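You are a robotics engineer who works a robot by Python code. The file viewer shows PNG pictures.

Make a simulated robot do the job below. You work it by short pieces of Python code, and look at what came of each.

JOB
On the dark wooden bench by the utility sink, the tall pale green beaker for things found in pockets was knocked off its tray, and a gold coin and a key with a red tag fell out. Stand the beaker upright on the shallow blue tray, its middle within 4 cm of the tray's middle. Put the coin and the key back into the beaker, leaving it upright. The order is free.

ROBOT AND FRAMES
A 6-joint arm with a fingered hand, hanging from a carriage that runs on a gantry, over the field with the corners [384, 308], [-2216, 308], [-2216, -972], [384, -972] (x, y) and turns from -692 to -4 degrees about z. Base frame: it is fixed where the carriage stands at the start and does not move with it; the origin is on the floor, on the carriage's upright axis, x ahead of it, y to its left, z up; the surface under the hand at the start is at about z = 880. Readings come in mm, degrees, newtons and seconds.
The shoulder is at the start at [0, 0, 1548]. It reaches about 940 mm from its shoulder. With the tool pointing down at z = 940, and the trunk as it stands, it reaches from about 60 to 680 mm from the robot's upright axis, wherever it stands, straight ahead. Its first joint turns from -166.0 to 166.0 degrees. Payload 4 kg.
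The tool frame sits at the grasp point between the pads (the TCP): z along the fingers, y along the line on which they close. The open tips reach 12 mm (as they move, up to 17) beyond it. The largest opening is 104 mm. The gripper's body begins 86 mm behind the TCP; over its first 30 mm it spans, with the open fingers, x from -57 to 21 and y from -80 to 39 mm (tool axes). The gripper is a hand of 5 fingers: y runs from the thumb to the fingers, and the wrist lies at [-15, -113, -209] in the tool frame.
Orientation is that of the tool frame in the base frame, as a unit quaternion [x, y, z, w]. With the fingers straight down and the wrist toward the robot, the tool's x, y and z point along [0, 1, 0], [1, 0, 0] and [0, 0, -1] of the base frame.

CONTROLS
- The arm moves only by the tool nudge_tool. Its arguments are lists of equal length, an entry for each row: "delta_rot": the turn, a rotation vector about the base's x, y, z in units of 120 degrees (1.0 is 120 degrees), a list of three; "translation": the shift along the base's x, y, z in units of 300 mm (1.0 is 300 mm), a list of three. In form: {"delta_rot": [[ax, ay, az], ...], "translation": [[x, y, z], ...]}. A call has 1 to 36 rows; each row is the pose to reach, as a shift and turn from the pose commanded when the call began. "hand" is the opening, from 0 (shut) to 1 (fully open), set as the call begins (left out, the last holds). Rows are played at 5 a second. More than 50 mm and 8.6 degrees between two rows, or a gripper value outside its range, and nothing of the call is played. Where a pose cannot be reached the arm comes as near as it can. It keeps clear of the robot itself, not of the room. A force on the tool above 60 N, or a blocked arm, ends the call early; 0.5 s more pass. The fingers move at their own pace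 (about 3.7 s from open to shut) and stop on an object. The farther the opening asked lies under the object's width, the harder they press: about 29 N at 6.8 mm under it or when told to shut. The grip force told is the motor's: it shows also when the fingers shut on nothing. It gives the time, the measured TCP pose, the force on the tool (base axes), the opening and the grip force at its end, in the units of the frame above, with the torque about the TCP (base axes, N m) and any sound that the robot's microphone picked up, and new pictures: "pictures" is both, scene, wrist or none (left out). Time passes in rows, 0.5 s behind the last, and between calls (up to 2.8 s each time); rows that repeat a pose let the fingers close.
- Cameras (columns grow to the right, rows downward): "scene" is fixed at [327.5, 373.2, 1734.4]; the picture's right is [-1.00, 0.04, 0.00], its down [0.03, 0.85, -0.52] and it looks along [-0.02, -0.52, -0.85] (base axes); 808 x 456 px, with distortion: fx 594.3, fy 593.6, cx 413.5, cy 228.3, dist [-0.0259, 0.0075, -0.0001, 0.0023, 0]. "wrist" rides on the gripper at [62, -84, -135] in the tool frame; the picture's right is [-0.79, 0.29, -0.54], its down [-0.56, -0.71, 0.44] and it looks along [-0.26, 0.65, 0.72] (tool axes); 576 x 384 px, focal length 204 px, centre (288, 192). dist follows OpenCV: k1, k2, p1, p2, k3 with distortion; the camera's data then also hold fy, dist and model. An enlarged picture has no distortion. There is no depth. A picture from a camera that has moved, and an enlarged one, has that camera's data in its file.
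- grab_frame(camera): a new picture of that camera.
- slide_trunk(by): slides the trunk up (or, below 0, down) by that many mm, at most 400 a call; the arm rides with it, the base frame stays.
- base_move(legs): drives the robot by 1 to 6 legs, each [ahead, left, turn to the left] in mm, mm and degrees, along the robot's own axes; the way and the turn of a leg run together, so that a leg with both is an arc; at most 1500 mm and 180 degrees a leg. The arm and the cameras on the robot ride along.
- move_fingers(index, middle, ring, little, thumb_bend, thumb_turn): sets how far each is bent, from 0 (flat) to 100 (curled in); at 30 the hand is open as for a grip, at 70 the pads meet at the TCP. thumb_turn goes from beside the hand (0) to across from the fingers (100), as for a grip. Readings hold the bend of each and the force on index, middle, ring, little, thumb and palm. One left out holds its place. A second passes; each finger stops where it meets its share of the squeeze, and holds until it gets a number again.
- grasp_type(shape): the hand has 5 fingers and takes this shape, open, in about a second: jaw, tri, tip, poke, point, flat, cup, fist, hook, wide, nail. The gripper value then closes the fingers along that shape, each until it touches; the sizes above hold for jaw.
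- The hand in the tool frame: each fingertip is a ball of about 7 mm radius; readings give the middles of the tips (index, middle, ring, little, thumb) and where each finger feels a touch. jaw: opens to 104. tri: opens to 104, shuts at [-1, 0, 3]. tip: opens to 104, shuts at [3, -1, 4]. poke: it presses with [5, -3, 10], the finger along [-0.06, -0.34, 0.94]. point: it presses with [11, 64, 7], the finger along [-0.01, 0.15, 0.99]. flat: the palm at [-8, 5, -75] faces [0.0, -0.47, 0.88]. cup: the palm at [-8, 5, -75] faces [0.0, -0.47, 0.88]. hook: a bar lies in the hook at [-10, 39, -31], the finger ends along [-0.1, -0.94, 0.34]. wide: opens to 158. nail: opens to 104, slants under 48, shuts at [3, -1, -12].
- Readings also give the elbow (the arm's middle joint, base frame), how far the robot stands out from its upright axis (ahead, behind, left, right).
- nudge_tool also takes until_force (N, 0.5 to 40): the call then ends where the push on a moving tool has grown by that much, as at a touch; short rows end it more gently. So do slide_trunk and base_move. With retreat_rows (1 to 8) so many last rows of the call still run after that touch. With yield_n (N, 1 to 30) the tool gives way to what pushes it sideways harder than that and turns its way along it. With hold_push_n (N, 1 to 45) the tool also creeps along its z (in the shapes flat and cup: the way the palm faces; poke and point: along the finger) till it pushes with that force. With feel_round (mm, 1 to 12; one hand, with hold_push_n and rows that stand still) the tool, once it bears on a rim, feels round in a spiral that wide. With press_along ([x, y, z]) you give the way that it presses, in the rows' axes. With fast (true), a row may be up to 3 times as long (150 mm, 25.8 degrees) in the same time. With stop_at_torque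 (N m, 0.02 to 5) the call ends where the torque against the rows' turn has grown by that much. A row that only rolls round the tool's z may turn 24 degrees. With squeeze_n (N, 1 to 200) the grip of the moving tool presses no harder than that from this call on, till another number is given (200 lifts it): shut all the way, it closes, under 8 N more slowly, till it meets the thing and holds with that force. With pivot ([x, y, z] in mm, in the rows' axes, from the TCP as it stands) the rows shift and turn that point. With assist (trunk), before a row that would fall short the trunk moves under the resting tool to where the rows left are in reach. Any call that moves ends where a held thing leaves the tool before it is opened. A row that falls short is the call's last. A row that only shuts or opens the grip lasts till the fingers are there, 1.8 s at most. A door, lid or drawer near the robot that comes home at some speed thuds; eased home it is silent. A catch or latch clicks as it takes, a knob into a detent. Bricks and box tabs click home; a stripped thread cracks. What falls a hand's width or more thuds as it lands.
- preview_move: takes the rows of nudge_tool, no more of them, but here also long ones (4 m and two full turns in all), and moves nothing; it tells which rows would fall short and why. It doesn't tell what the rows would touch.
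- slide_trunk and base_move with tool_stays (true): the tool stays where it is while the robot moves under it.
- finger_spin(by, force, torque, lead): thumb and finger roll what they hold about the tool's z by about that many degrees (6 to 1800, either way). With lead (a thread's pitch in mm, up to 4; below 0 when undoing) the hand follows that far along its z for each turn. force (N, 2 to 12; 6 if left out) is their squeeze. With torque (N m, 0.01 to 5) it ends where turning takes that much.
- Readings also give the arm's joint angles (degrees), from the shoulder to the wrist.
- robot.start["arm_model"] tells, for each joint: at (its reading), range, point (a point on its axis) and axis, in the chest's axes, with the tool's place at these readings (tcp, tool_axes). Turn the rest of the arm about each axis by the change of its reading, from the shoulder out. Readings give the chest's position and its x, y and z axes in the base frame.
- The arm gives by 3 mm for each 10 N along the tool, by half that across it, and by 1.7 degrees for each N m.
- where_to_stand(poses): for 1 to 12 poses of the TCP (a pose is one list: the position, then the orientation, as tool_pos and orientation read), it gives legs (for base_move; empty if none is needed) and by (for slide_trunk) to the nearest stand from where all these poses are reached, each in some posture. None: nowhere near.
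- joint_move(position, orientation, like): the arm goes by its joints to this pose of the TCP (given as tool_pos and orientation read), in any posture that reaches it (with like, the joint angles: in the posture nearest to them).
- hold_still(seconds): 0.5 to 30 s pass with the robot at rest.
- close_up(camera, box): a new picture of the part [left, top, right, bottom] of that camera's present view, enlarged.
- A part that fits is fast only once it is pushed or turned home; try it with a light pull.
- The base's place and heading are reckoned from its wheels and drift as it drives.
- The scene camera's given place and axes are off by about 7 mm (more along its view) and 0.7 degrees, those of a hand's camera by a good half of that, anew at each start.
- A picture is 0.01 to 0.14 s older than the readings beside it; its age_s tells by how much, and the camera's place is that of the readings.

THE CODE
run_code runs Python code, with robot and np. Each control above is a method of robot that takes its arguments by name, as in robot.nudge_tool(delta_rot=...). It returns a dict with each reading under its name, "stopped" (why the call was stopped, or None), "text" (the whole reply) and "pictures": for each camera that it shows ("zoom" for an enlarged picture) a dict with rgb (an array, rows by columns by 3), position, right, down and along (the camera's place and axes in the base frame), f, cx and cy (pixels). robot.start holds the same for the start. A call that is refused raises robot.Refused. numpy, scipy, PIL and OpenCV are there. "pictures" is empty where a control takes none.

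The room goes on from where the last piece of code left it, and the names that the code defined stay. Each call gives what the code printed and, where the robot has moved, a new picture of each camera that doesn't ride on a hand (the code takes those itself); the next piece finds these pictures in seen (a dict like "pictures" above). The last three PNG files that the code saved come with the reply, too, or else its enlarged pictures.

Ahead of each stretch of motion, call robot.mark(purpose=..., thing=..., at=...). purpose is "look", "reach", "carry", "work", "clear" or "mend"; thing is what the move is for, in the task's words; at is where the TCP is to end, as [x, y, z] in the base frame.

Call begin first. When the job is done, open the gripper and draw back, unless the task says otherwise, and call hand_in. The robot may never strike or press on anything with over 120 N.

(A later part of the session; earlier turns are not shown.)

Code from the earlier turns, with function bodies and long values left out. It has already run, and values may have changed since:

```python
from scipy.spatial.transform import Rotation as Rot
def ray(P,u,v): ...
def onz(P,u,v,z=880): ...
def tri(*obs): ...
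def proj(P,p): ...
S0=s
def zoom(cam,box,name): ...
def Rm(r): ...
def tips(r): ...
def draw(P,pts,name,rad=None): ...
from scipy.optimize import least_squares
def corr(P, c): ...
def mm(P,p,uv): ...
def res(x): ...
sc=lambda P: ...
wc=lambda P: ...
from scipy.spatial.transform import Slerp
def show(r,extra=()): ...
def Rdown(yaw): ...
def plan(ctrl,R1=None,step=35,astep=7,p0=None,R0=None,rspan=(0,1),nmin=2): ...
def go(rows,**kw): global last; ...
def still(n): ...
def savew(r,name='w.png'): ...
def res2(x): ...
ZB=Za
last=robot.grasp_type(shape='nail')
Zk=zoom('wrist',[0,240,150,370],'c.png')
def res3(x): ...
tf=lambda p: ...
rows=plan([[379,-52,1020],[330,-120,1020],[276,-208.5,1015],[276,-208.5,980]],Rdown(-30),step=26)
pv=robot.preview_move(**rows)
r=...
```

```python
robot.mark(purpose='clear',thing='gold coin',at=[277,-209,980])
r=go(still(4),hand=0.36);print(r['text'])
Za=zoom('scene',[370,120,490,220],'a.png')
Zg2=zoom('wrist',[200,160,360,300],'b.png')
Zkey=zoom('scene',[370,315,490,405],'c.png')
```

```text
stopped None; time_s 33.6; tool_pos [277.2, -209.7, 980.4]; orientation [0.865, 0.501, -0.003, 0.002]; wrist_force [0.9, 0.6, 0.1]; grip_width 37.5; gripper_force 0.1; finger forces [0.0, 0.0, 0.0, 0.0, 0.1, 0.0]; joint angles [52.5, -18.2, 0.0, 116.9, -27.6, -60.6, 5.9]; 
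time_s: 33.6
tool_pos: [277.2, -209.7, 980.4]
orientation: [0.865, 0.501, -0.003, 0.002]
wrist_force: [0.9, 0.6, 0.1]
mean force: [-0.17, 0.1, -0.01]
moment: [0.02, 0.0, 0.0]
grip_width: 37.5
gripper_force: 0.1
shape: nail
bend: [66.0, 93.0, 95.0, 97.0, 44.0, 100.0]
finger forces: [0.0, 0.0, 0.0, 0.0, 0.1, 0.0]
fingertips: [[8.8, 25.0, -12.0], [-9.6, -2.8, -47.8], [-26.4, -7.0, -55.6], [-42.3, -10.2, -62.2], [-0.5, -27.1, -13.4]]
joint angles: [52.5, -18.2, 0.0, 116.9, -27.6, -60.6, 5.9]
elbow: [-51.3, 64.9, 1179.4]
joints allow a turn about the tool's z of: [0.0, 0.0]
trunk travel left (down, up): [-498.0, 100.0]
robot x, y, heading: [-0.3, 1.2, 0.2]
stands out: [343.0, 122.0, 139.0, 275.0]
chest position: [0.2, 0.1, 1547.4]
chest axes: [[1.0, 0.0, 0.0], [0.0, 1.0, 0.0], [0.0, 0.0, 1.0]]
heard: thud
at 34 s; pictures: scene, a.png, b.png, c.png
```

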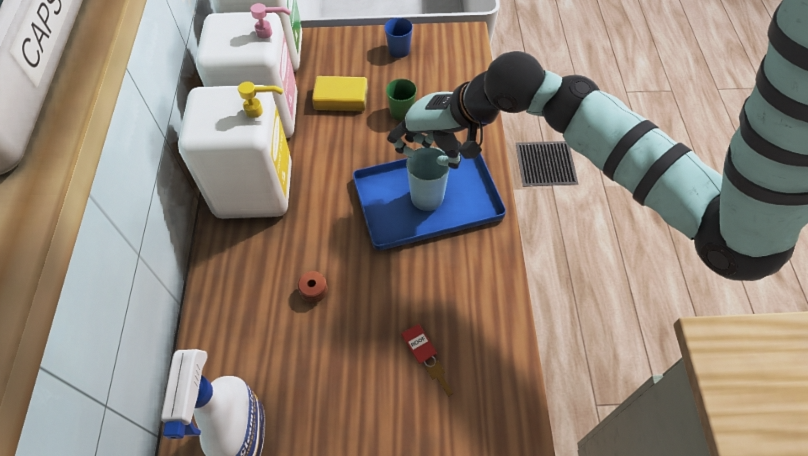

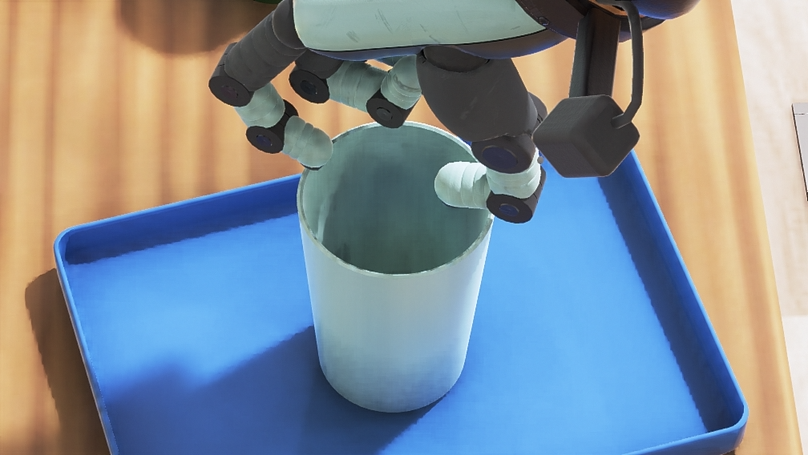

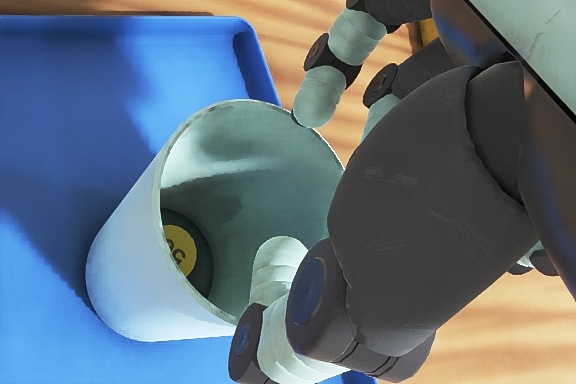

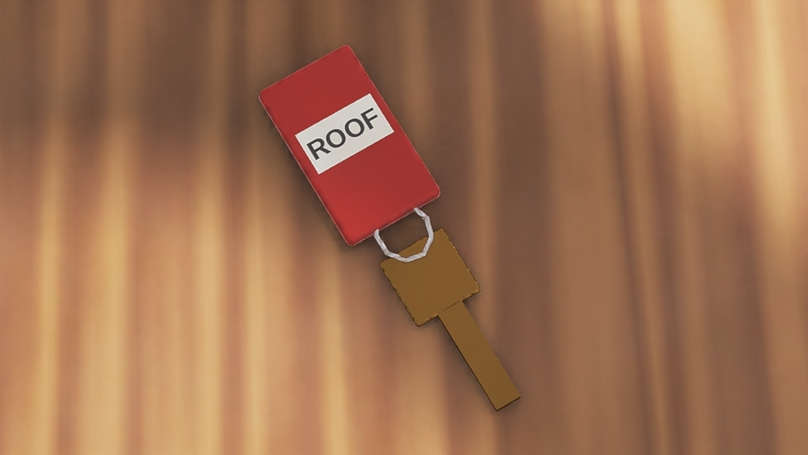

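```python
print(tri((sc(Zkey),258,93),(wc(Zk),329,78)),tri((sc(Zkey),348,43),(wc(Zk),319,246)))
for zz in (880,884):
    K={n:onz(sc(Zkey),u,v,zz) for n,u,v in [('t1',258,93),('t2',348,43),('t3',442,195),('t4',350,247),('tip',510,404)]};print(K)
AM=robot.start['arm_model']
def fk(q,pts=False):
    R=np.eye(3);t=np.zeros(3);J=[]
    for i in range(7):
        a=np.array(AM['axis'][i]);p=np.array(AM['point'][i]);J.append(R@p+t)
        if np.linalg.norm(a)<.5:continue
        Ri=Rot.from_rotvec(a/np.linalg.norm(a)*np.radians(q[i]-AM['at'][i])).as_matrix()
        t=t+R@(p-Ri@p);R=R@Ri
    ch=np.array(last['chest position'])
    o=(R@np.array(AM['tcp'])+t+ch,R@np.array(AM['tool_axes']).T)
    return o+(np.array(J)+ch,) if pts else o
idx=[0,1,3,4,5,6]
def ik(p,R,q0):
    def f(v):
        q=np.zeros(7);q[idx]=v;a,b=fk(q)
        return np.r_[a-p,200*Rot.from_matrix(b@R.as_matrix().T).as_rotvec()]
    s=least_squares(f,np.array(q0)[idx]);q=np.zeros(7);q[idx]=s.x;return q,np.linalg.norm(s.fun)
print(fk(last['joint angles'])[0])
qg,e=ik(np.array([303,58,890]),Rdown(28),last['joint angles']);print(qg,e)
def Rtilt(yaw,tilt): return Rdown(yaw)*Rot.from_euler('y',-tilt,degrees=True)
print(Rtilt(0,70).as_matrix())
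for tilt in (60,75):
  for yaw in (-30,-15,0,15,28,45,60):
    q=qg;ext=np.zeros(7)
    sl=Slerp([0,1],Rot.concatenate([Rdown(28),Rtilt(yaw,tilt)]))
    q,e=ik(np.array([303,58,960]),Rdown(28),q)
    for t in np.linspace(0,1,10):
        q,e=ik(np.array([303,58,960])*(1-t)+t*np.array([275,-204,1090]),sl(t),q);ext=np.maximum(ext,abs(q))
    q2,e=ik(np.array([275,-204,1003]),sl(1),q)
    print(tilt,yaw,q.round(),q2.round(),ext.round(),round(e,1))
```

```text
(array([327.93,  44.31, 880.49]), [np.float64(0.25839483476831904), np.float64(0.25839483476831704)]) (array([299.87,  29.33, 880.33]), [np.float64(0.21002030893165283), np.float64(0.2100203089317432)])
{'t1': array([327.69,  44.18, 880.  ]), 't2': array([299.66,  29.19, 880.  ]), 't3': array([273.85,  78.6 , 880.  ]), 't4': array([301.96,  93.33, 880.  ]), 'tip': array([258.17, 141.52, 880.  ])}
{'t1': array([327.64,  45.73, 884.  ]), 't2': array([299.74,  30.81, 884.  ]), 't3': array([274.05,  79.99, 884.  ]), 't4': array([302.03,  94.66, 884.  ]), 'tip': array([258.44, 142.62, 884.  ])}
[ 278.34 -210.2   980.47]
[ 15.24 -20.28   0.   101.81 -36.79 -46.5   -8.43] 8.608730144715372e-11
[[ 0.    1.    0.  ]
 [ 0.34  0.   -0.94]
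 [-0.94  0.   -0.34]]
60 -30 [-17.  -2.   0. 111. 104. -20. -91.] [-18.  -3.   0.  90.  96. -24. -68.] [ 28.  25.   0. 125. 105.  65.  94.] 0.0
60 -15 [-20. -13.   0. 120.  91. -24. -89.] [-20. -15.   0. 101.  82. -23. -67.] [ 27.  26.   0. 127.  93.  63.  90.] 0.0
60 0 [-16. -26.   0. 127.  70. -28. -82.] [-14. -26.   0. 109.  60. -20. -64.] [ 22.  28.   0. 130.  71.  61.  82.] 0.0
60 15 [ 21. -36.   0. 130.  13. -28. -72.] [ 23. -33.   0. 113.  11. -14. -69.] [ 21.  36.   0. 132.  53.  59.  72.] 0.0
60 28 [ 77. -32.   0. 129. -59. -28. -64.] [ 74. -31.   0. 112. -50. -18. -79.] [ 77.  34.   0. 131.  59.  57.  64.] 0.0
60 45 [ 92. -18.   0. 124. -95. -23. -54.] [ 92. -19.   0. 104. -86. -23. -76.] [ 92.  27.   0. 129.  95.  56.  54.] 0.0
60 60 [  92.   -7.    0.  116. -110.  -18.  -51.] [  92.   -8.    0.   95. -102.  -24.  -74.] [ 92.  24.   0. 125. 110.  56.  51.] 0.0
75 -30 [-21.  -0.   0.  96. 104. -10. -87.] [-21.   2.   0.  71.  99. -15. -64.] [ 33.  24.   0. 124. 106.  65.  94.] 0.0
75 -15 [-25. -12.   0. 108.  94. -12. -87.] [-26. -10.   0.  85.  89. -12. -66.] [ 35.  26.   0. 125.  96.  63.  89.] 0.0
75 0 [-26. -24.   0. 116.  79. -12. -82.] [-26. -21.   0.  95.  75.  -8. -64.] [ 35.  28.   0. 127.  82.  60.  82.] 0.0
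75 15 [ -5. -36.   0. 121.  41.  -8. -78.] [ -4. -32.   0. 102.  40.   3. -68.] [ 24.  36.   0. 128.  54.  58.  78.] 0.0
75 28 [ 78. -36.   0. 121. -53.  -9. -85.] [ 77. -32.   0. 102. -51.   0. -97.] [ 78.  39.   0. 129.  53.  57.  85.] 0.0
75 45 [100. -23.   0. 115. -93. -12. -78.] [100. -20.   0.  92. -89. -12. -99.] [100.  34.   0. 127.  93.  56.  78.] 0.0
75 60 [  98.  -10.    0.  107. -107.  -10.  -75.] [  99.   -8.    0.   82. -103.  -16.  -97.] [ 98.  29.   0. 125. 107.  56.  75.] 0.0
at 34 s; pictures: none, as the robot has not moved
```

```python
robot.mark(purpose='clear',thing='gold coin',at=[281,-165,1008])
r=go(plan([[277,-205,1005],[281,-165,1008]],Rdown(-22),step=22),pictures='none')
robot.mark(purpose='reach',thing='key with a red tag',at=[302,58,891])
last=robot.grasp_type(shape='tri');show(last)
rows=plan([[292,-60,1010],[302,58,990],[302,58,908]],Rdown(27.8),step=32,rspan=(0,0.85))
pv=robot.preview_move(**rows);print(pv['text'])
if 'every row is in reach' in pv['text']:
    r=go(rows,hand=0.46,pictures='wrist');W8=savew(r);print(r['fingertips'],tips(r))
    Za=zoom('scene',[350,295,490,405],'a.png')
    Zg=zoom('wrist',[150,170,350,310],'b.png')
```

```text
stopped None; time_s 34.9; tool_pos [280.4, -163.7, 1009.5]; orientation [0.83, 0.558, 0.0, -0.002]; wrist_force [-0.2, -0.2, 0.3]; grip_width 37.5; gripper_force 0.1; finger forces [0.1, 0.0, 0.0, 0.1, 0.0, 0.0]; joint angles [54.0, -19.2, 0.0, 123.5, -47.3, -64.2, 18.0]; 
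stopped None; time_s 35.8; tool_pos [280.6, -163.9, 1009.2]; orientation [0.83, 0.558, 0.001, -0.002]; wrist_force [-0.2, 0.1, 0.3]; grip_width 93.0; gripper_force 0.1; finger forces [0.0, 0.0, 0.0, 0.1, 0.1, 0.1]; joint angles [54.0, -19.1, 0.0, 123.4, -47.5, -64.1, 18.2]; 
every row is in reach
fingertips at the last pose, as now bent (base frame): [[349.0, 94.0, 904.0], [359.0, 75.0, 903.0], [309.0, 31.0, 962.0], [314.0, 15.0, 969.0], [251.0, 29.0, 905.0]]
stopped None; time_s 38.8; tool_pos [302.2, 56.8, 907.5]; orientation [0.517, 0.856, 0.002, -0.001]; wrist_force [-0.1, -0.6, -0.2]; grip_width 47.1; gripper_force 0.1; finger forces [0.0, 0.0, 0.0, 0.0, 0.0, 0.0]; joint angles [17.0, -20.6, 0.0, 104.9, -40.3, -48.6, -5.7]; 
[[8.1, 30.7, 3.6], [-11.0, 31.3, 4.7], [-26.4, -7.0, -55.6], [-42.3, -10.2, -62.2], [-0.1, -31.5, 3.4]] [[325.6   78.27 904.  ]
 [335.02  61.65 902.83]
 [308.27  29.93 962.98]
 [312.84  14.34 969.52]
 [274.37  42.07 904.02]]
at 39 s; pictures: scene, w.png, a.png, b.png
```

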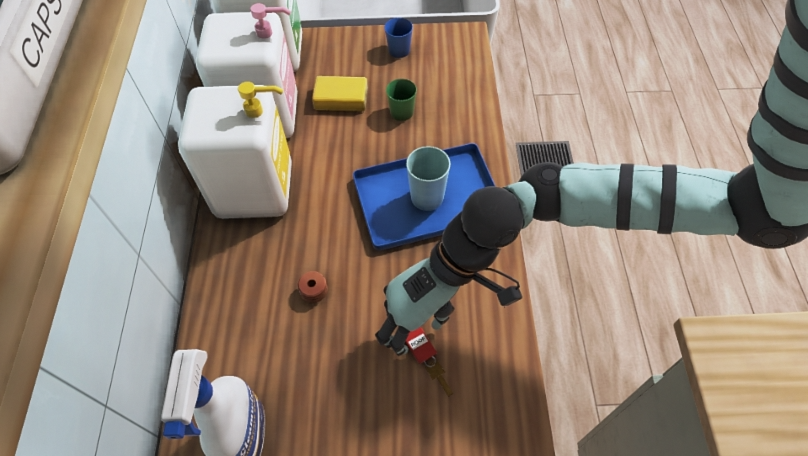

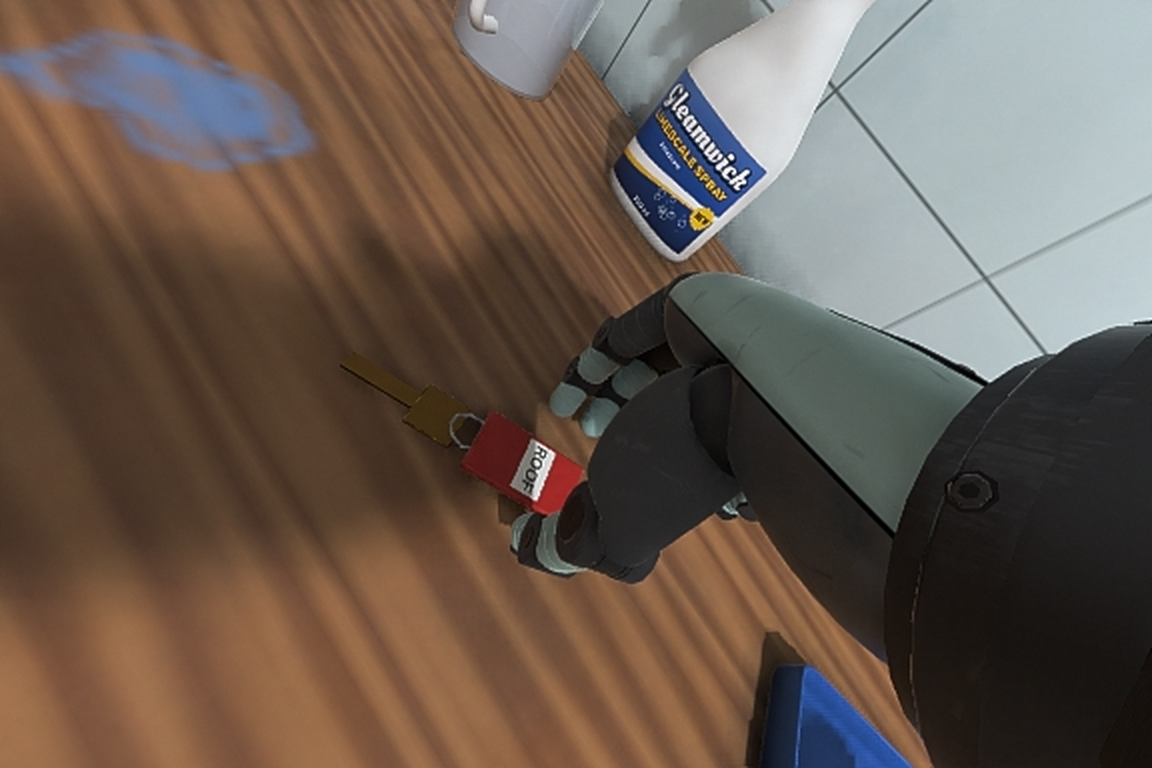

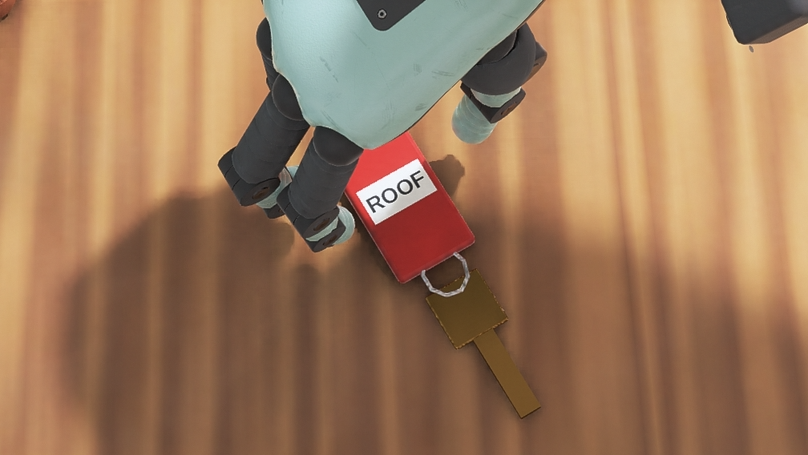

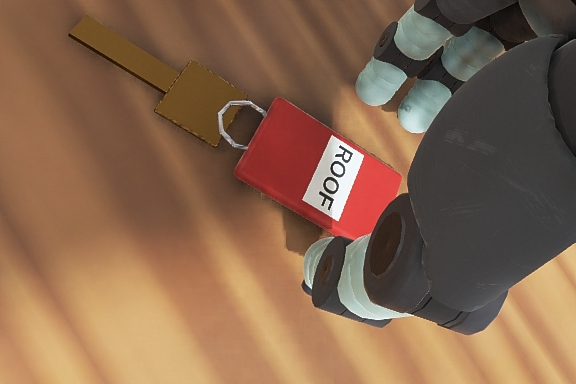

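```python
Ps=[]
for n,a,b in [('t3',(sc(Za),477,241),(wc(Zg),234,177)),('t4',(sc(Za),402,284),(wc(Zg),278,95)),('tip',(sc(Za),531,412),(wc(Zg),77,24)),('idx',(sc(Za),333,226),(wc(Zg),376,86))]:
    p,e=tri(a,b);print(n,p,tf(p),e);Ps.append(tf(p))
off=(Ps[0][1]+Ps[1][1])/2;print(off)
if abs(off)<4:
    d=Rm(last)[:,1]*off
    rows=dict(translation=[[d[0]/300,d[1]/300,-z/300] for z in (5,10,12.5,14,15.5,17,18.5,20,21.5)],delta_rot=[[0,0,0]]*9)
    r=go(rows,until_force=4);print(r['text'])
    Za=zoom('scene',[350,295,490,405],'a.png')
    Zg=zoom('wrist',[150,170,350,310],'b.png')
```

```text
t3 [274.67  77.94 882.59] [ 31.42 -14.59  24.99] [np.float64(1.4810561018319695), np.float64(1.4810561018319641)]
t4 [302.5   93.73 884.96] [32.46 17.39 22.71] [np.float64(1.2770114250485227), np.float64(1.277011425048461)]
tip [259.59 141.08 881.8 ] [94.33  1.46 26.06] [np.float64(1.0934466057349281), np.float64(1.0934466057348522)]
idx [326.07  77.57 902.94] [ 7.25 30.78  4.66] [np.float64(1.0376864979311693), np.float64(1.037686497931155)]
1.4039854661300515
stopped stopped in row 6: the force on the tool changed by as much as was asked; the commanded pose now lies on the row's line, as far along as the tool got; time_s 40.6; tool_pos [305.9, 57.3, 892.4]; orientation [0.517, 0.856, 0.002, -0.001]; wrist_force [0.2, 0.4, 0.2]; grip_width 47.1; gripper_force 0.1; finger forces [0.0, 0.1, 0.0, 0.0, 0.5, 0.1]; joint angles [15.5, -20.1, 0.0, 101.9, -37.2, -46.6, -7.9]; 
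time_s: 40.6
tool_pos: [305.9, 57.3, 892.4]
orientation: [0.517, 0.856, 0.002, -0.001]
wrist_force: [0.2, 0.4, 0.2]
moment: [0.02, 0.0, -0.01]
grip_width: 47.1
gripper_force: 0.1
shape: tri
bend: [52.0, 52.0, 95.0, 97.0, 52.0, 100.0]
finger forces: [0.0, 0.1, 0.0, 0.0, 0.5, 0.1]
fingertips: [[8.1, 30.7, 3.6], [-11.0, 31.3, 4.7], [-26.4, -7.0, -55.6], [-42.3, -10.2, -62.2], [-0.1, -31.5, 3.4]]
touch: [-, -, -, -, [3.9, -36.3, 11.6]]
joint angles: [15.5, -20.1, 0.0, 101.9, -37.2, -46.6, -7.9]
elbow: [-90.5, 25.3, 1184.3]
joints allow a turn about the tool's z of: [70.0, -30.0]
trunk travel left (down, up): [-498.0, 100.0]
robot x, y, heading: [-0.3, 1.2, 0.2]
stands out: [371.0, 157.0, 100.0, 94.0]
chest position: [0.2, 0.1, 1547.4]
chest axes: [[1.0, 0.0, 0.0], [0.0, 1.0, 0.0], [0.0, 0.0, 1.0]]
stopped in row 6: the force on the tool changed by as much as was asked; the commanded pose now lies on the row's line, as far along as the tool got
at 41 s; pictures: scene, a.png, b.png
```

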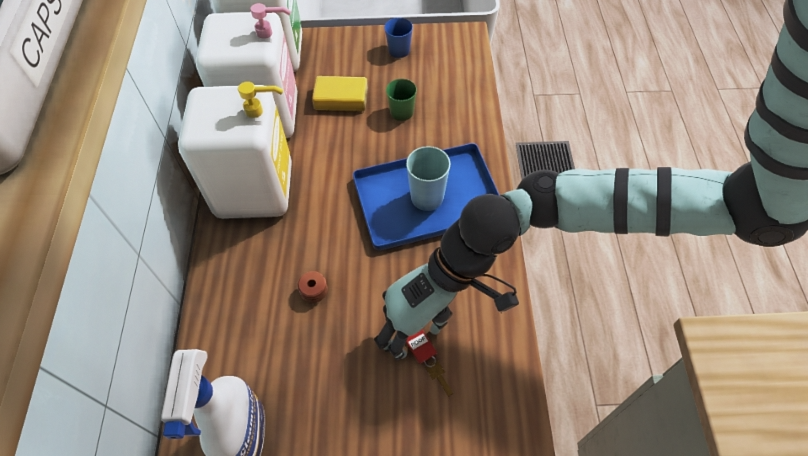

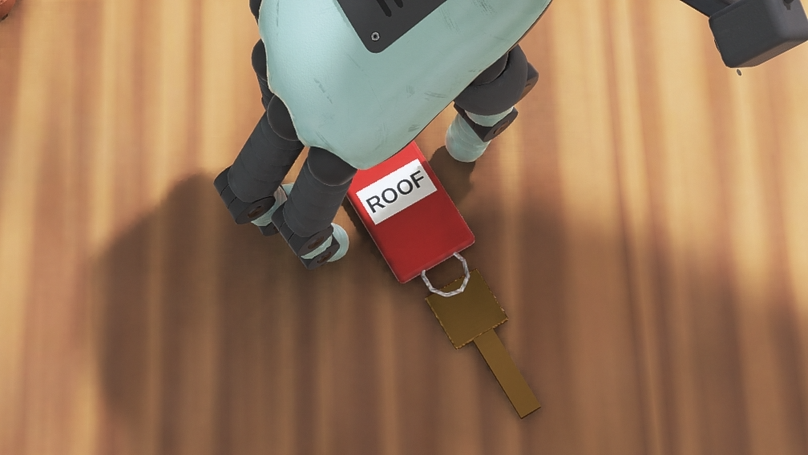

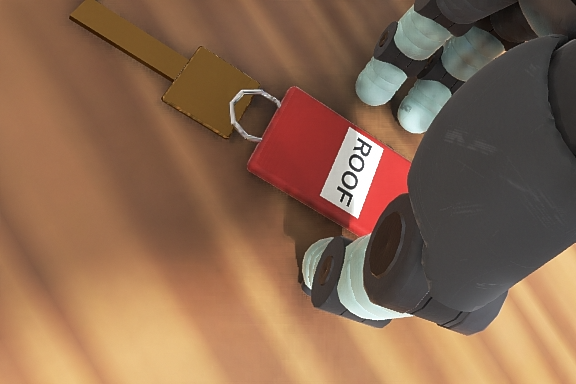

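```python
d=-Rm(last)[:,1]*1.5
rows=dict(translation=[[d[0]/300,d[1]/300,0]]*9,delta_rot=[[0,0,0]]*9)
r=go(rows,hand=0,squeeze_n=6,hold_push_n=4);print(r['text'])
Za=zoom('scene',[350,295,490,405],'a.png')
Zg=zoom('wrist',[150,170,350,310],'b.png')
```

```text
stopped None; time_s 42.7; tool_pos [304.0, 57.4, 894.0]; orientation [0.517, 0.856, 0.003, 0.0]; wrist_force [-0.3, 0.1, 4.0]; grip_width 18.6; gripper_force 6.0; finger forces [3.9, 2.3, 0.1, 0.0, 4.3, 0.0]; joint angles [16.1, -20.4, 0.0, 102.5, -38.0, -46.7, -7.7]; 
time_s: 42.7
tool_pos: [304.0, 57.4, 894.0]
orientation: [0.517, 0.856, 0.003, 0.0]
wrist_force: [-0.3, 0.1, 4.0]
mean force: [-0.45, 0.06, 3.85]
moment: [0.04, -0.04, -0.03]
grip_width: 18.6
gripper_force: 6.0
shape: tri
bend: [66.0, 64.0, 100.0, 100.0, 61.0, 100.0]
finger forces: [3.9, 2.3, 0.1, 0.0, 4.3, 0.0]
fingertips: [[6.9, 13.4, 3.9], [-10.5, 15.3, 3.3], [-26.2, -7.3, -62.9], [-42.0, -9.7, -68.0], [-0.3, -18.7, 3.3]]
touch: [[7.0, 13.7, 10.2], [-8.2, 12.3, 9.8], -, -, [-4.6, -18.2, 9.5]]
joint angles: [16.1, -20.4, 0.0, 102.5, -38.0, -46.7, -7.7]
elbow: [-92.1, 27.8, 1183.9]
joints allow a turn about the tool's z of: [70.0, -30.0]
trunk travel left (down, up): [-498.0, 100.0]
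robot x, y, heading: [-0.3, 1.2, 0.2]
stands out: [360.0, 159.0, 95.0, 94.0]
chest position: [0.3, 0.1, 1547.3]
chest axes: [[1.0, 0.0, 0.0001], [0.0, 1.0, 0.0], [-0.0001, 0.0, 1.0]]
at 43 s; pictures: scene, a.png, b.png
```

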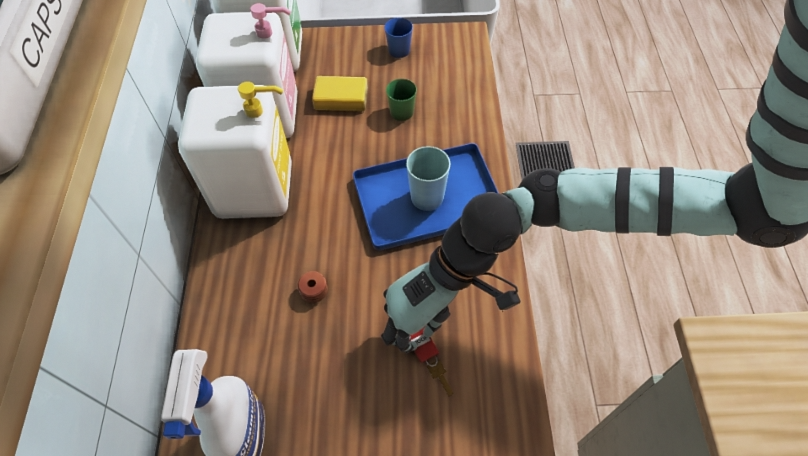

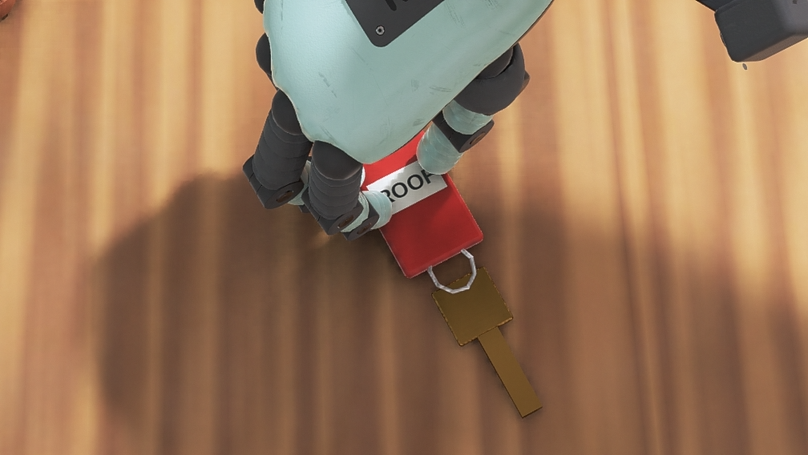

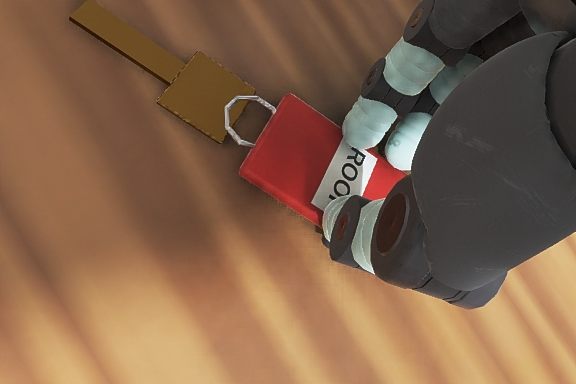

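```python
robot.mark(purpose='carry',thing='key with a red tag',at=[278,-222,1002])
rows=dict(translation=[[0,0,d/300] for d in (3,7,13,20,27)],delta_rot=[[0,0,0]]*5)
r=go(rows);print(r['text'])
Za=zoom('scene',[350,295,490,405],'a.png')
Zg=zoom('wrist',[150,170,350,310],'b.png')
```

```text
stopped None; time_s 44.2; tool_pos [302.5, 57.0, 920.2]; orientation [0.517, 0.856, 0.002, -0.001]; wrist_force [-0.6, 0.3, -0.8]; grip_width 17.6; gripper_force 6.1; finger forces [0.9, 2.1, 0.0, 0.0, 2.9, 0.1]; joint angles [17.5, -20.9, 0.0, 107.7, -42.7, -50.5, -3.3]; 
time_s: 44.2
tool_pos: [302.5, 57.0, 920.2]
orientation: [0.517, 0.856, 0.002, -0.001]
wrist_force: [-0.6, 0.3, -0.8]
moment: [0.02, 0.0, 0.01]
grip_width: 17.6
gripper_force: 6.1
shape: tri
bend: [66.0, 64.0, 100.0, 100.0, 62.0, 100.0]
finger forces: [0.9, 2.1, 0.0, 0.0, 2.9, 0.1]
fingertips: [[6.9, 13.4, 3.9], [-9.9, 15.7, 3.8], [-26.3, -5.8, -65.1], [-42.9, -7.6, -70.3], [-1.2, -16.8, 2.1]]
touch: [[11.1, 12.9, 12.1], [-9.4, 12.6, 11.7], -, -, [-5.4, -19.4, 10.9]]
joint angles: [17.5, -20.9, 0.0, 107.7, -42.7, -50.5, -3.3]
elbow: [-95.9, 30.9, 1185.7]
joints allow a turn about the tool's z of: [60.0, -20.0]
trunk travel left (down, up): [-498.0, 100.0]
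robot x, y, heading: [-0.3, 1.2, 0.2]
stands out: [359.0, 162.0, 95.0, 94.0]
chest position: [0.2, 0.1, 1547.4]
chest axes: [[1.0, 0.0, 0.0], [0.0, 1.0, 0.0], [0.0, 0.0, 1.0]]
at 44 s; pictures: scene, a.png, b.png
```

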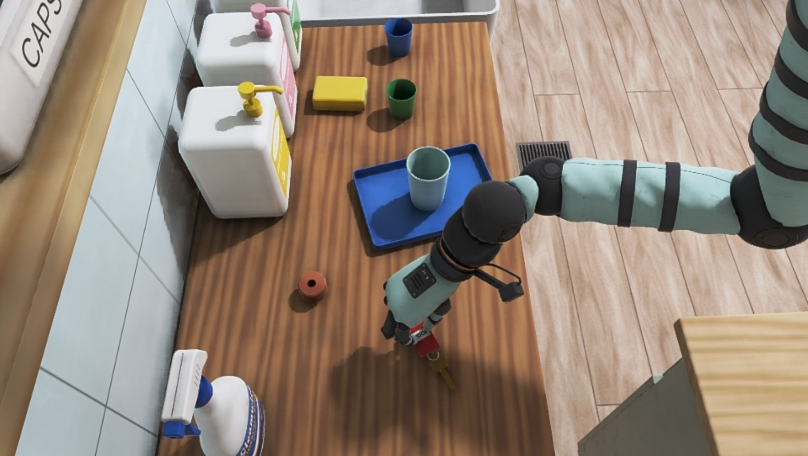

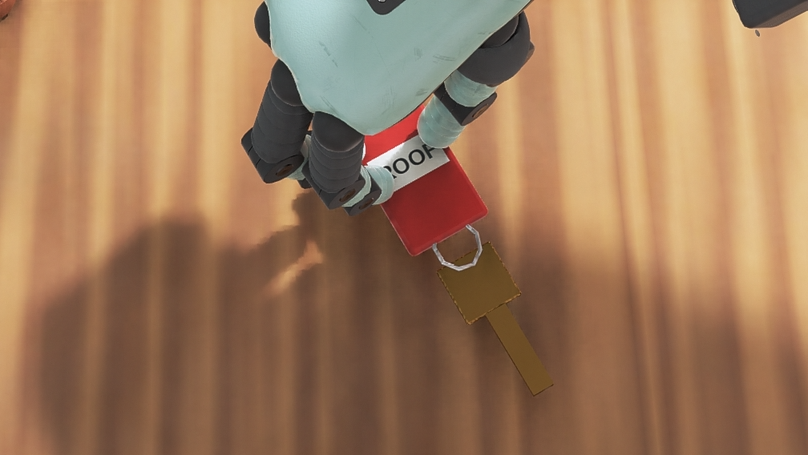

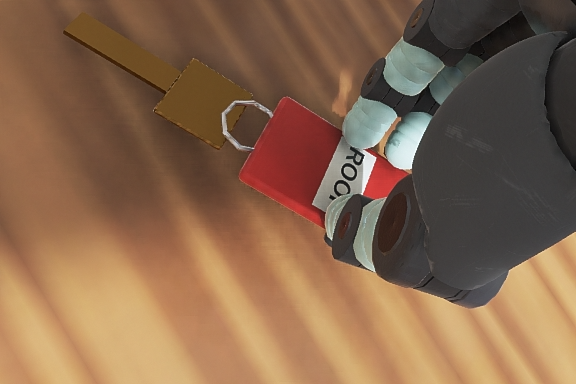

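```python
KP={}
for n,a,b in [('t3',(sc(Za),490,213),(wc(Zg),237,179)),('t4',(sc(Za),412,258),(wc(Zg),285,94)),('tip',(sc(Za),543,390),(wc(Zg),71,21))]:
    p,e=tri(a,b);print(n,p,tf(p),e);KP[n]=tf(p)
B=np.array([275,-204,978.])
Rk=Rtilt(8,70);kd=Rdown(8).as_matrix()[:,0]
pre=B+[0,0,16]-Rk.apply(KP['tip']);print(pre)
rows=plan([[302,55,1010],[300,-60,1100],pre+[0,20,12],pre],Rk,step=20,astep=4.5,rspan=(0.12,0.92))
p0=np.array(last['tool_pos']);R0=Rot.from_quat(last['orientation']);q=last['joint angles']
for t,v in zip(rows['translation'],rows['delta_rot']):
    p=p0+300*np.array(t);R=Rot.from_rotvec(np.radians(120*np.array(v)))*R0
    q,e=ik(p,R,q);J=fk(q,True)[2]
    print(p.round(),(p+R.apply(KP['tip'])).round(),(p+R.apply([62,-84,-135])).round(),q.round(),J[3].round(),J[4].round())
print(robot.preview_move(**rows)['text'])
print('cabinet',onz(sc(S0),578,445,0),[onz(sc(S0),680,320,z) for z in (700,800,900)])
```

```text
t3 [270.64  76.55 907.42] [ 32.09 -19.13  12.86] [np.float64(1.4138882022656158), np.float64(1.4138882022655854)]
t4 [299.15  91.95 908.28] [32.45 13.27 12.07] [np.float64(1.5973315999822297), np.float64(1.5973315999822824)]
tip [256.42 139.5  902.86] [94.4  -2.43 17.69] [np.float64(1.15606102987557), np.float64(1.1560610298756169)]
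[ 279.58 -219.17 1088.76]
[302.  57. 925.] [256. 139. 908.] [ 199.   72. 1060.] [ 18. -21.   0. 109. -44. -51.  -2.] [ -94.   30. 1183.] [ 139.  -45. 1136.]
[302.  56. 932.] [256. 139. 915.] [ 199.   71. 1067.] [ 19. -21.   0. 110. -46. -52.  -1.] [ -93.   32. 1183.] [ 139.  -47. 1142.]
[302.  55. 940.] [256. 137. 923.] [ 199.   70. 1075.] [ 20. -21.   0. 111. -49. -53.   1.] [ -92.   33. 1182.] [ 140.  -50. 1148.]
[302.  52. 949.] [256. 134. 932.] [ 199.   67. 1084.] [ 21. -20.   0. 113. -52. -55.   4.] [ -89.   35. 1182.] [ 142.  -55. 1156.]
[302.  48. 960.] [256. 131. 943.] [ 199.   63. 1095.] [ 23. -20.   0. 115. -57. -56.   7.] [ -84.   37. 1181.] [ 144.  -62. 1165.]
[302.  43. 971.] [257. 125. 950.] [ 197.   64. 1104.] [ 23. -21.   0. 118. -55. -58.   7.] [ -90.   38. 1182.] [ 140.  -58. 1176.]
[302.  36. 983.] [258. 117. 957.] [ 195.   65. 1113.] [ 20. -22.   0. 121. -50. -60.   3.] [-100.   37. 1185.] [ 133.  -49. 1186.]
[301.  27. 995.] [259. 108. 964.] [ 193.   65. 1121.] [ 17. -24.   0. 124. -41. -62.  -2.] [-112.   35. 1188.] [ 126.  -39. 1196.]
[ 300.   16. 1007.] [260.  96. 971.] [ 191.   63. 1129.] [ 13. -26.   0. 127. -30. -64. -10.] [-125.   28. 1192.] [ 118.  -26. 1205.]
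[ 300.    4. 1020.] [262.  81. 977.] [ 188.   60. 1136.] [  6. -27.   0. 130. -13. -65. -21.] [-137.   13. 1196.] [ 110.  -11. 1213.]
[ 299.  -10. 1031.] [263.  65. 984.] [ 186.   55. 1142.] [ -4. -28.   0. 132.   9. -65. -35.] [-142.  -10. 1198.] [ 105.    8. 1220.]
[ 298.  -26. 1042.] [264.  47. 989.] [ 184.   48. 1146.] [-14. -27.   0. 133.  32. -64. -50.] [-136.  -33. 1196.] [ 104.   26. 1228.]
[ 296.  -42. 1052.] [265.  27. 994.] [ 182.   40. 1149.] [-20. -26.   0. 135.  50. -62. -63.] [-125.  -45. 1194.] [ 105.   38. 1235.]
[ 295.  -60. 1062.] [266.   6. 998.] [ 180.   30. 1149.] [-23. -26.   0. 136.  60. -59. -72.] [-119.  -50. 1193.] [ 106.   44. 1241.]
[ 293.  -78. 1070.] [ 267.  -16. 1001.] [ 178.   20. 1149.] [-24. -26.   0. 136.  64. -55. -78.] [-119.  -52. 1193.] [ 104.   46. 1243.]
[ 292.  -96. 1076.] [ 268.  -38. 1003.] [ 177.    9. 1146.] [-23. -26.   0. 136.  66. -52. -80.] [-122.  -53. 1194.] [ 102.   44. 1243.]
[ 290. -113. 1082.] [ 269.  -60. 1005.] [ 175.   -2. 1142.] [-22. -27.   0. 136.  65. -48. -82.] [-128.  -52. 1196.] [  98.   40. 1240.]
[ 288. -130. 1086.] [ 270.  -82. 1005.] [ 174.  -14. 1137.] [-21. -28.   0. 135.  64. -44. -82.] [-135.  -51. 1199.] [  95.   36. 1235.]
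[ 287. -146. 1089.] [ 271. -103. 1005.] [ 174.  -25. 1130.] [-19. -29.   0. 134.  62. -40. -82.] [-142.  -49. 1201.] [  91.   32. 1228.]
[ 285. -161. 1092.] [ 271. -122. 1005.] [ 174.  -35. 1123.] [-17. -30.   0. 133.  60. -36. -81.] [-148.  -46. 1203.] [  89.   28. 1221.]
[ 284. -174. 1093.] [ 272. -140. 1003.] [ 174.  -45. 1114.] [-16. -31.   0. 131.  58. -32. -81.] [-153.  -43. 1205.] [  87.   24. 1212.]
[ 283. -185. 1093.] [ 273. -156. 1002.] [ 174.  -54. 1106.] [-14. -31.   0. 129.  57. -28. -80.] [-156.  -40. 1206.] [  85.   22. 1203.]
[ 282. -194. 1093.] [ 274. -171. 1001.] [ 175.  -62. 1097.] [-13. -31.   0. 127.  56. -24. -80.] [-157.  -38. 1206.] [  85.   20. 1194.]
[ 281. -202. 1093.] [ 275. -183.  999.] [ 175.  -68. 1088.] [-13. -31.   0. 125.  56. -21. -80.] [-157.  -36. 1206.] [  84.   19. 1185.]
[ 280. -208. 1092.] [ 276. -193.  997.] [ 176.  -73. 1080.] [-13. -31.   0. 123.  57. -17. -79.] [-156.  -35. 1205.] [  85.   19. 1177.]
[ 280. -213. 1091.] [ 275. -197.  996.] [ 176.  -78. 1079.] [-10. -31.   0. 123.  54. -17. -79.] [-159.  -28. 1206.] [  84.   15. 1175.]
[ 280. -216. 1090.] [ 275. -201.  995.] [ 176.  -81. 1078.] [ -8. -31.   0. 123.  52. -17. -79.] [-160.  -23. 1206.] [  84.   12. 1175.]
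[ 280. -218. 1089.] [ 275. -203.  995.] [ 176.  -83. 1077.] [ -7. -31.   0. 122.  50. -17. -79.] [-161.  -19. 1206.] [  84.   10. 1174.]
[ 280. -219. 1089.] [ 275. -204.  994.] [ 176.  -84. 1077.] [ -6. -31.   0. 122.  49. -17. -78.] [-162.  -16. 1206.] [  84.    8. 1173.]
every row is in reach
fingertips at the last pose, as now bent (base frame): [[293.0, -219.0, 1080.0], [297.0, -224.0, 1096.0], [268.0, -169.0, 1136.0], [265.0, -170.0, 1153.0], [264.0, -224.0, 1089.0]]
cabinet [-147.25   55.77    0.  ] [array([-191.76,  -29.38,  700.  ]), array([-142.81,    9.79,  800.  ]), array([-93.86,  48.96, 900.  ])]
at 44 s; pictures: scene
```

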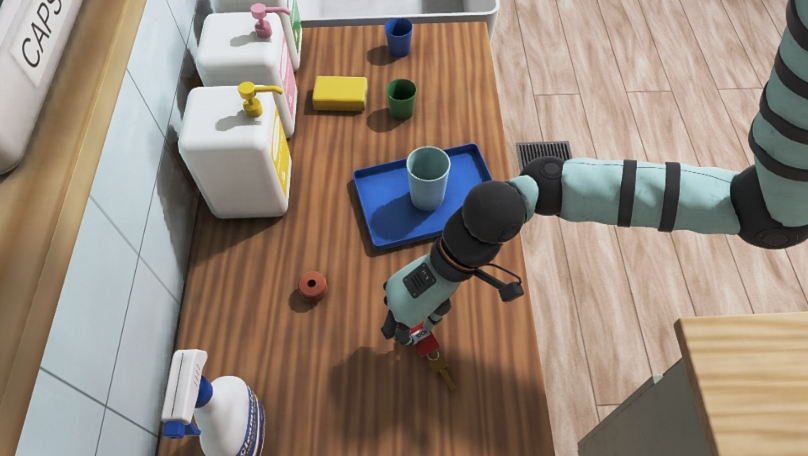

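```python
rows=plan([[310,55,1010],[365,-60,1100],pre+[5,20,12],pre],Rk,step=21,astep=4.5,rspan=(0.04,0.95))
q=last['joint angles'];Q=[];mz=[]
for t,v in zip(rows['translation'],rows['delta_rot']):
    p=p0+300*np.array(t);R=Rot.from_rotvec(np.radians(120*np.array(v)))*R0
    q,e=ik(p,R,q);Q.append(q);mz.append((p+R.apply(KP['tip']))[2])
print(abs(np.diff(Q,axis=0)).max(0),np.round(mz))
pv=robot.preview_move(**rows)['text'];print(pv)
if 'every row is in reach' in pv:
    r=go(rows,pictures='wrist');print(r['text']);W9=savew(r)
    Za=zoom('scene',[350,70,520,230],'a.png')
    Zg=zoom('wrist',[100,120,350,310],'b.png')
```

```text
[ 6.2   1.51  0.    2.6  16.59  3.86 12.11] [ 908.  915.  921.  928.  935.  942.  950.  958.  966.  974.  981.  987.
  993.  997. 1001. 1003. 1005. 1005. 1005. 1004. 1003. 1002. 1000.  998.
  997.  996.  995.  994.]
every row is in reach
fingertips at the last pose, as now bent (base frame): [[293.0, -219.0, 1080.0], [297.0, -224.0, 1096.0], [268.0, -169.0, 1136.0], [265.0, -170.0, 1153.0], [264.0, -224.0, 1089.0]]
stopped None; time_s 50.1; tool_pos [279.4, -219.7, 1088.9]; orientation [0.535, 0.619, -0.377, 0.434]; wrist_force [1.0, 0.6, -0.1]; grip_width 17.6; gripper_force 5.9; finger forces [1.0, 2.0, 0.0, 0.0, 3.2, 0.0]; joint angles [-5.8, -31.2, 0.0, 122.1, 49.1, -16.3, -78.5]; 
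time_s: 50.1
tool_pos: [279.4, -219.7, 1088.9]
orientation: [0.535, 0.619, -0.377, 0.434]
wrist_force: [1.0, 0.6, -0.1]
moment: [0.0, 0.0, 0.02]
grip_width: 17.6
gripper_force: 5.9
shape: tri
bend: [66.0, 64.0, 100.0, 100.0, 62.0, 100.0]
finger forces: [1.0, 2.0, 0.0, 0.0, 3.2, 0.0]
fingertips: [[6.9, 13.4, 3.9], [-9.9, 15.7, 3.8], [-26.3, -5.8, -65.1], [-42.9, -7.6, -70.3], [-1.2, -16.8, 2.1]]
touch: [[11.4, 12.8, 12.3], [-9.0, 12.5, 10.8], -, -, [-5.8, -19.3, 11.0]]
joint angles: [-5.8, -31.2, 0.0, 122.1, 49.1, -16.3, -78.5]
elbow: [-162.4, -15.6, 1207.7]
joints allow a turn about the tool's z of: [40.0, -40.0]
trunk travel left (down, up): [-498.0, 100.0]
robot x, y, heading: [-0.3, 1.2, 0.2]
stands out: [331.0, 228.0, 94.0, 236.0]
chest position: [0.2, 0.1, 1547.4]
chest axes: [[1.0, 0.0, 0.0], [0.0, 1.0, 0.0], [0.0, 0.0, 1.0]]
at 50 s; pictures: scene, w.png, a.png, b.png
```

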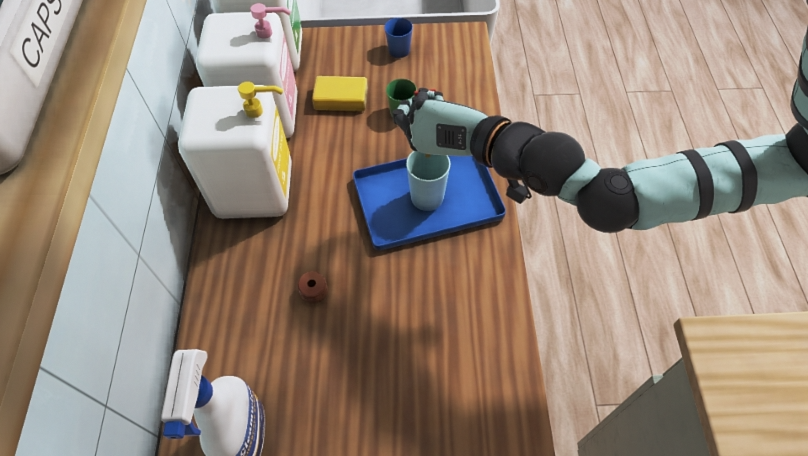

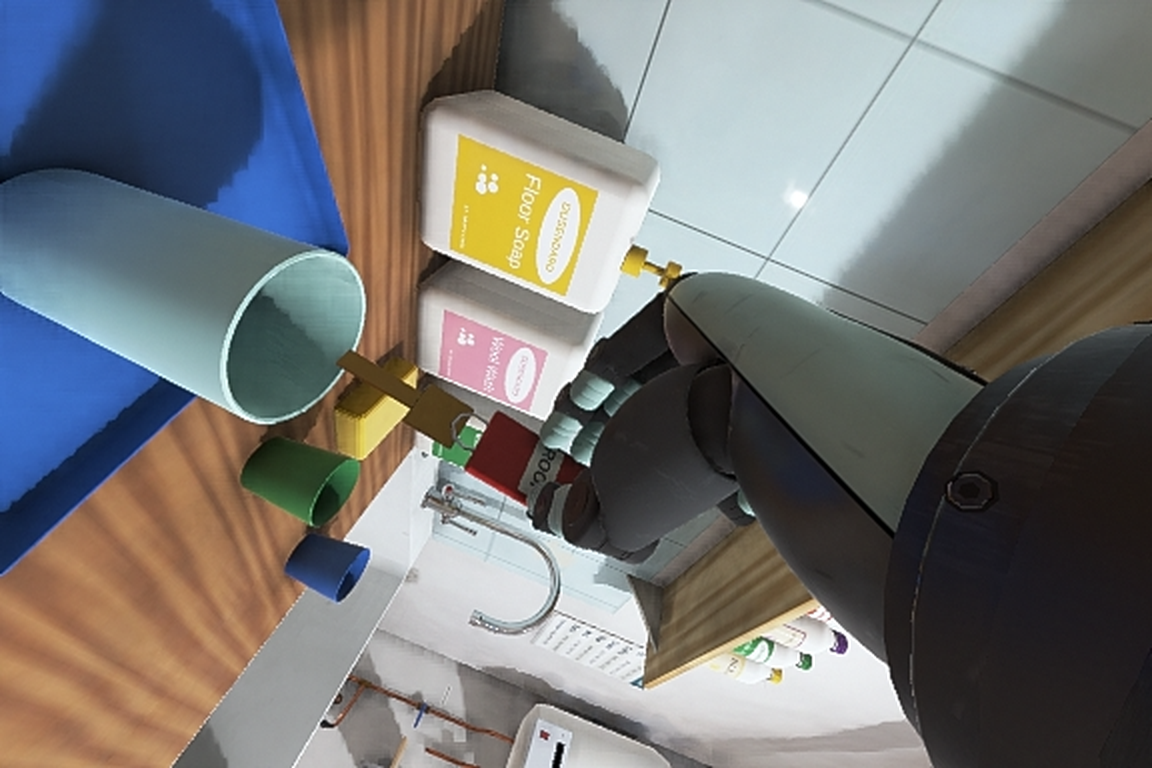

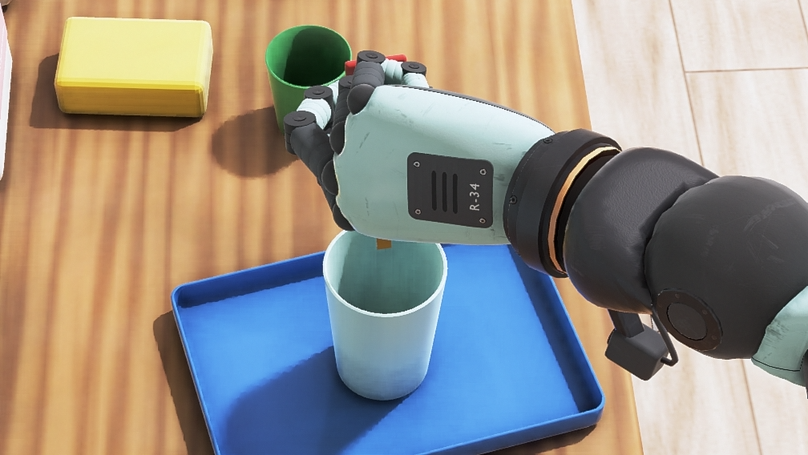

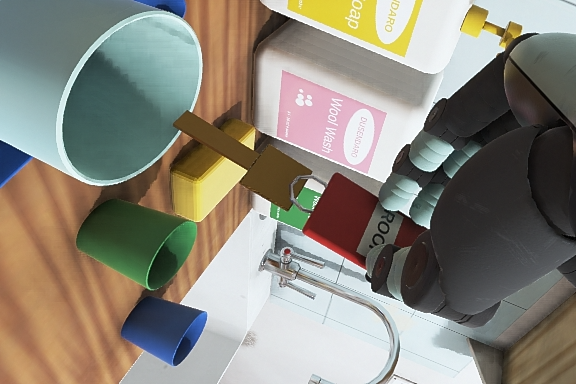

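```python
print(tri((sc(Za),384,249),(wc(Zg),181,117)),onz(sc(Za),385,268,977))
end=np.array(last['tool_pos'])+kd*10;end[2]=1001
robot.mark(purpose='carry',thing='key with a red tag',at=end.round().tolist())
rows=plan([end],None,step=12)
pv=robot.preview_move(**rows)['text'];print(pv)
if 'every row is in reach' in pv:
    r=go(rows,pictures='wrist');print(r.get('touch'));W9=savew(r)
    Za=zoom('scene',[350,90,520,230],'a.png')
```

```text
(array([ 275.01, -202.12,  996.9 ]), [np.float64(0.3460065995974519), np.float64(0.34600659959733276)]) [ 274.18 -203.68  977.  ]
every row is in reach
fingertips at the last pose, as now bent (base frame): [[292.0, -209.0, 993.0], [296.0, -214.0, 1008.0], [266.0, -159.0, 1048.0], [264.0, -160.0, 1065.0], [262.0, -214.0, 1001.0]]
stopped None; time_s 52.6; tool_pos [278.6, -209.4, 999.3]; orientation [0.535, 0.619, -0.377, 0.434]; wrist_force [0.6, -0.3, -1.1]; grip_width 17.6; gripper_force 6.4; finger forces [1.0, 1.9, 0.0, 0.0, 3.3, 0.0]; joint angles [-10.9, -28.2, 0.0, 102.9, 51.6, -6.4, -65.4]; 
[[11.3, 13.6, 12.1], [-9.6, 13.1, 11.7], None, None, [-5.8, -19.3, 10.8]]
at 53 s; pictures: scene, w.png, a.png
```

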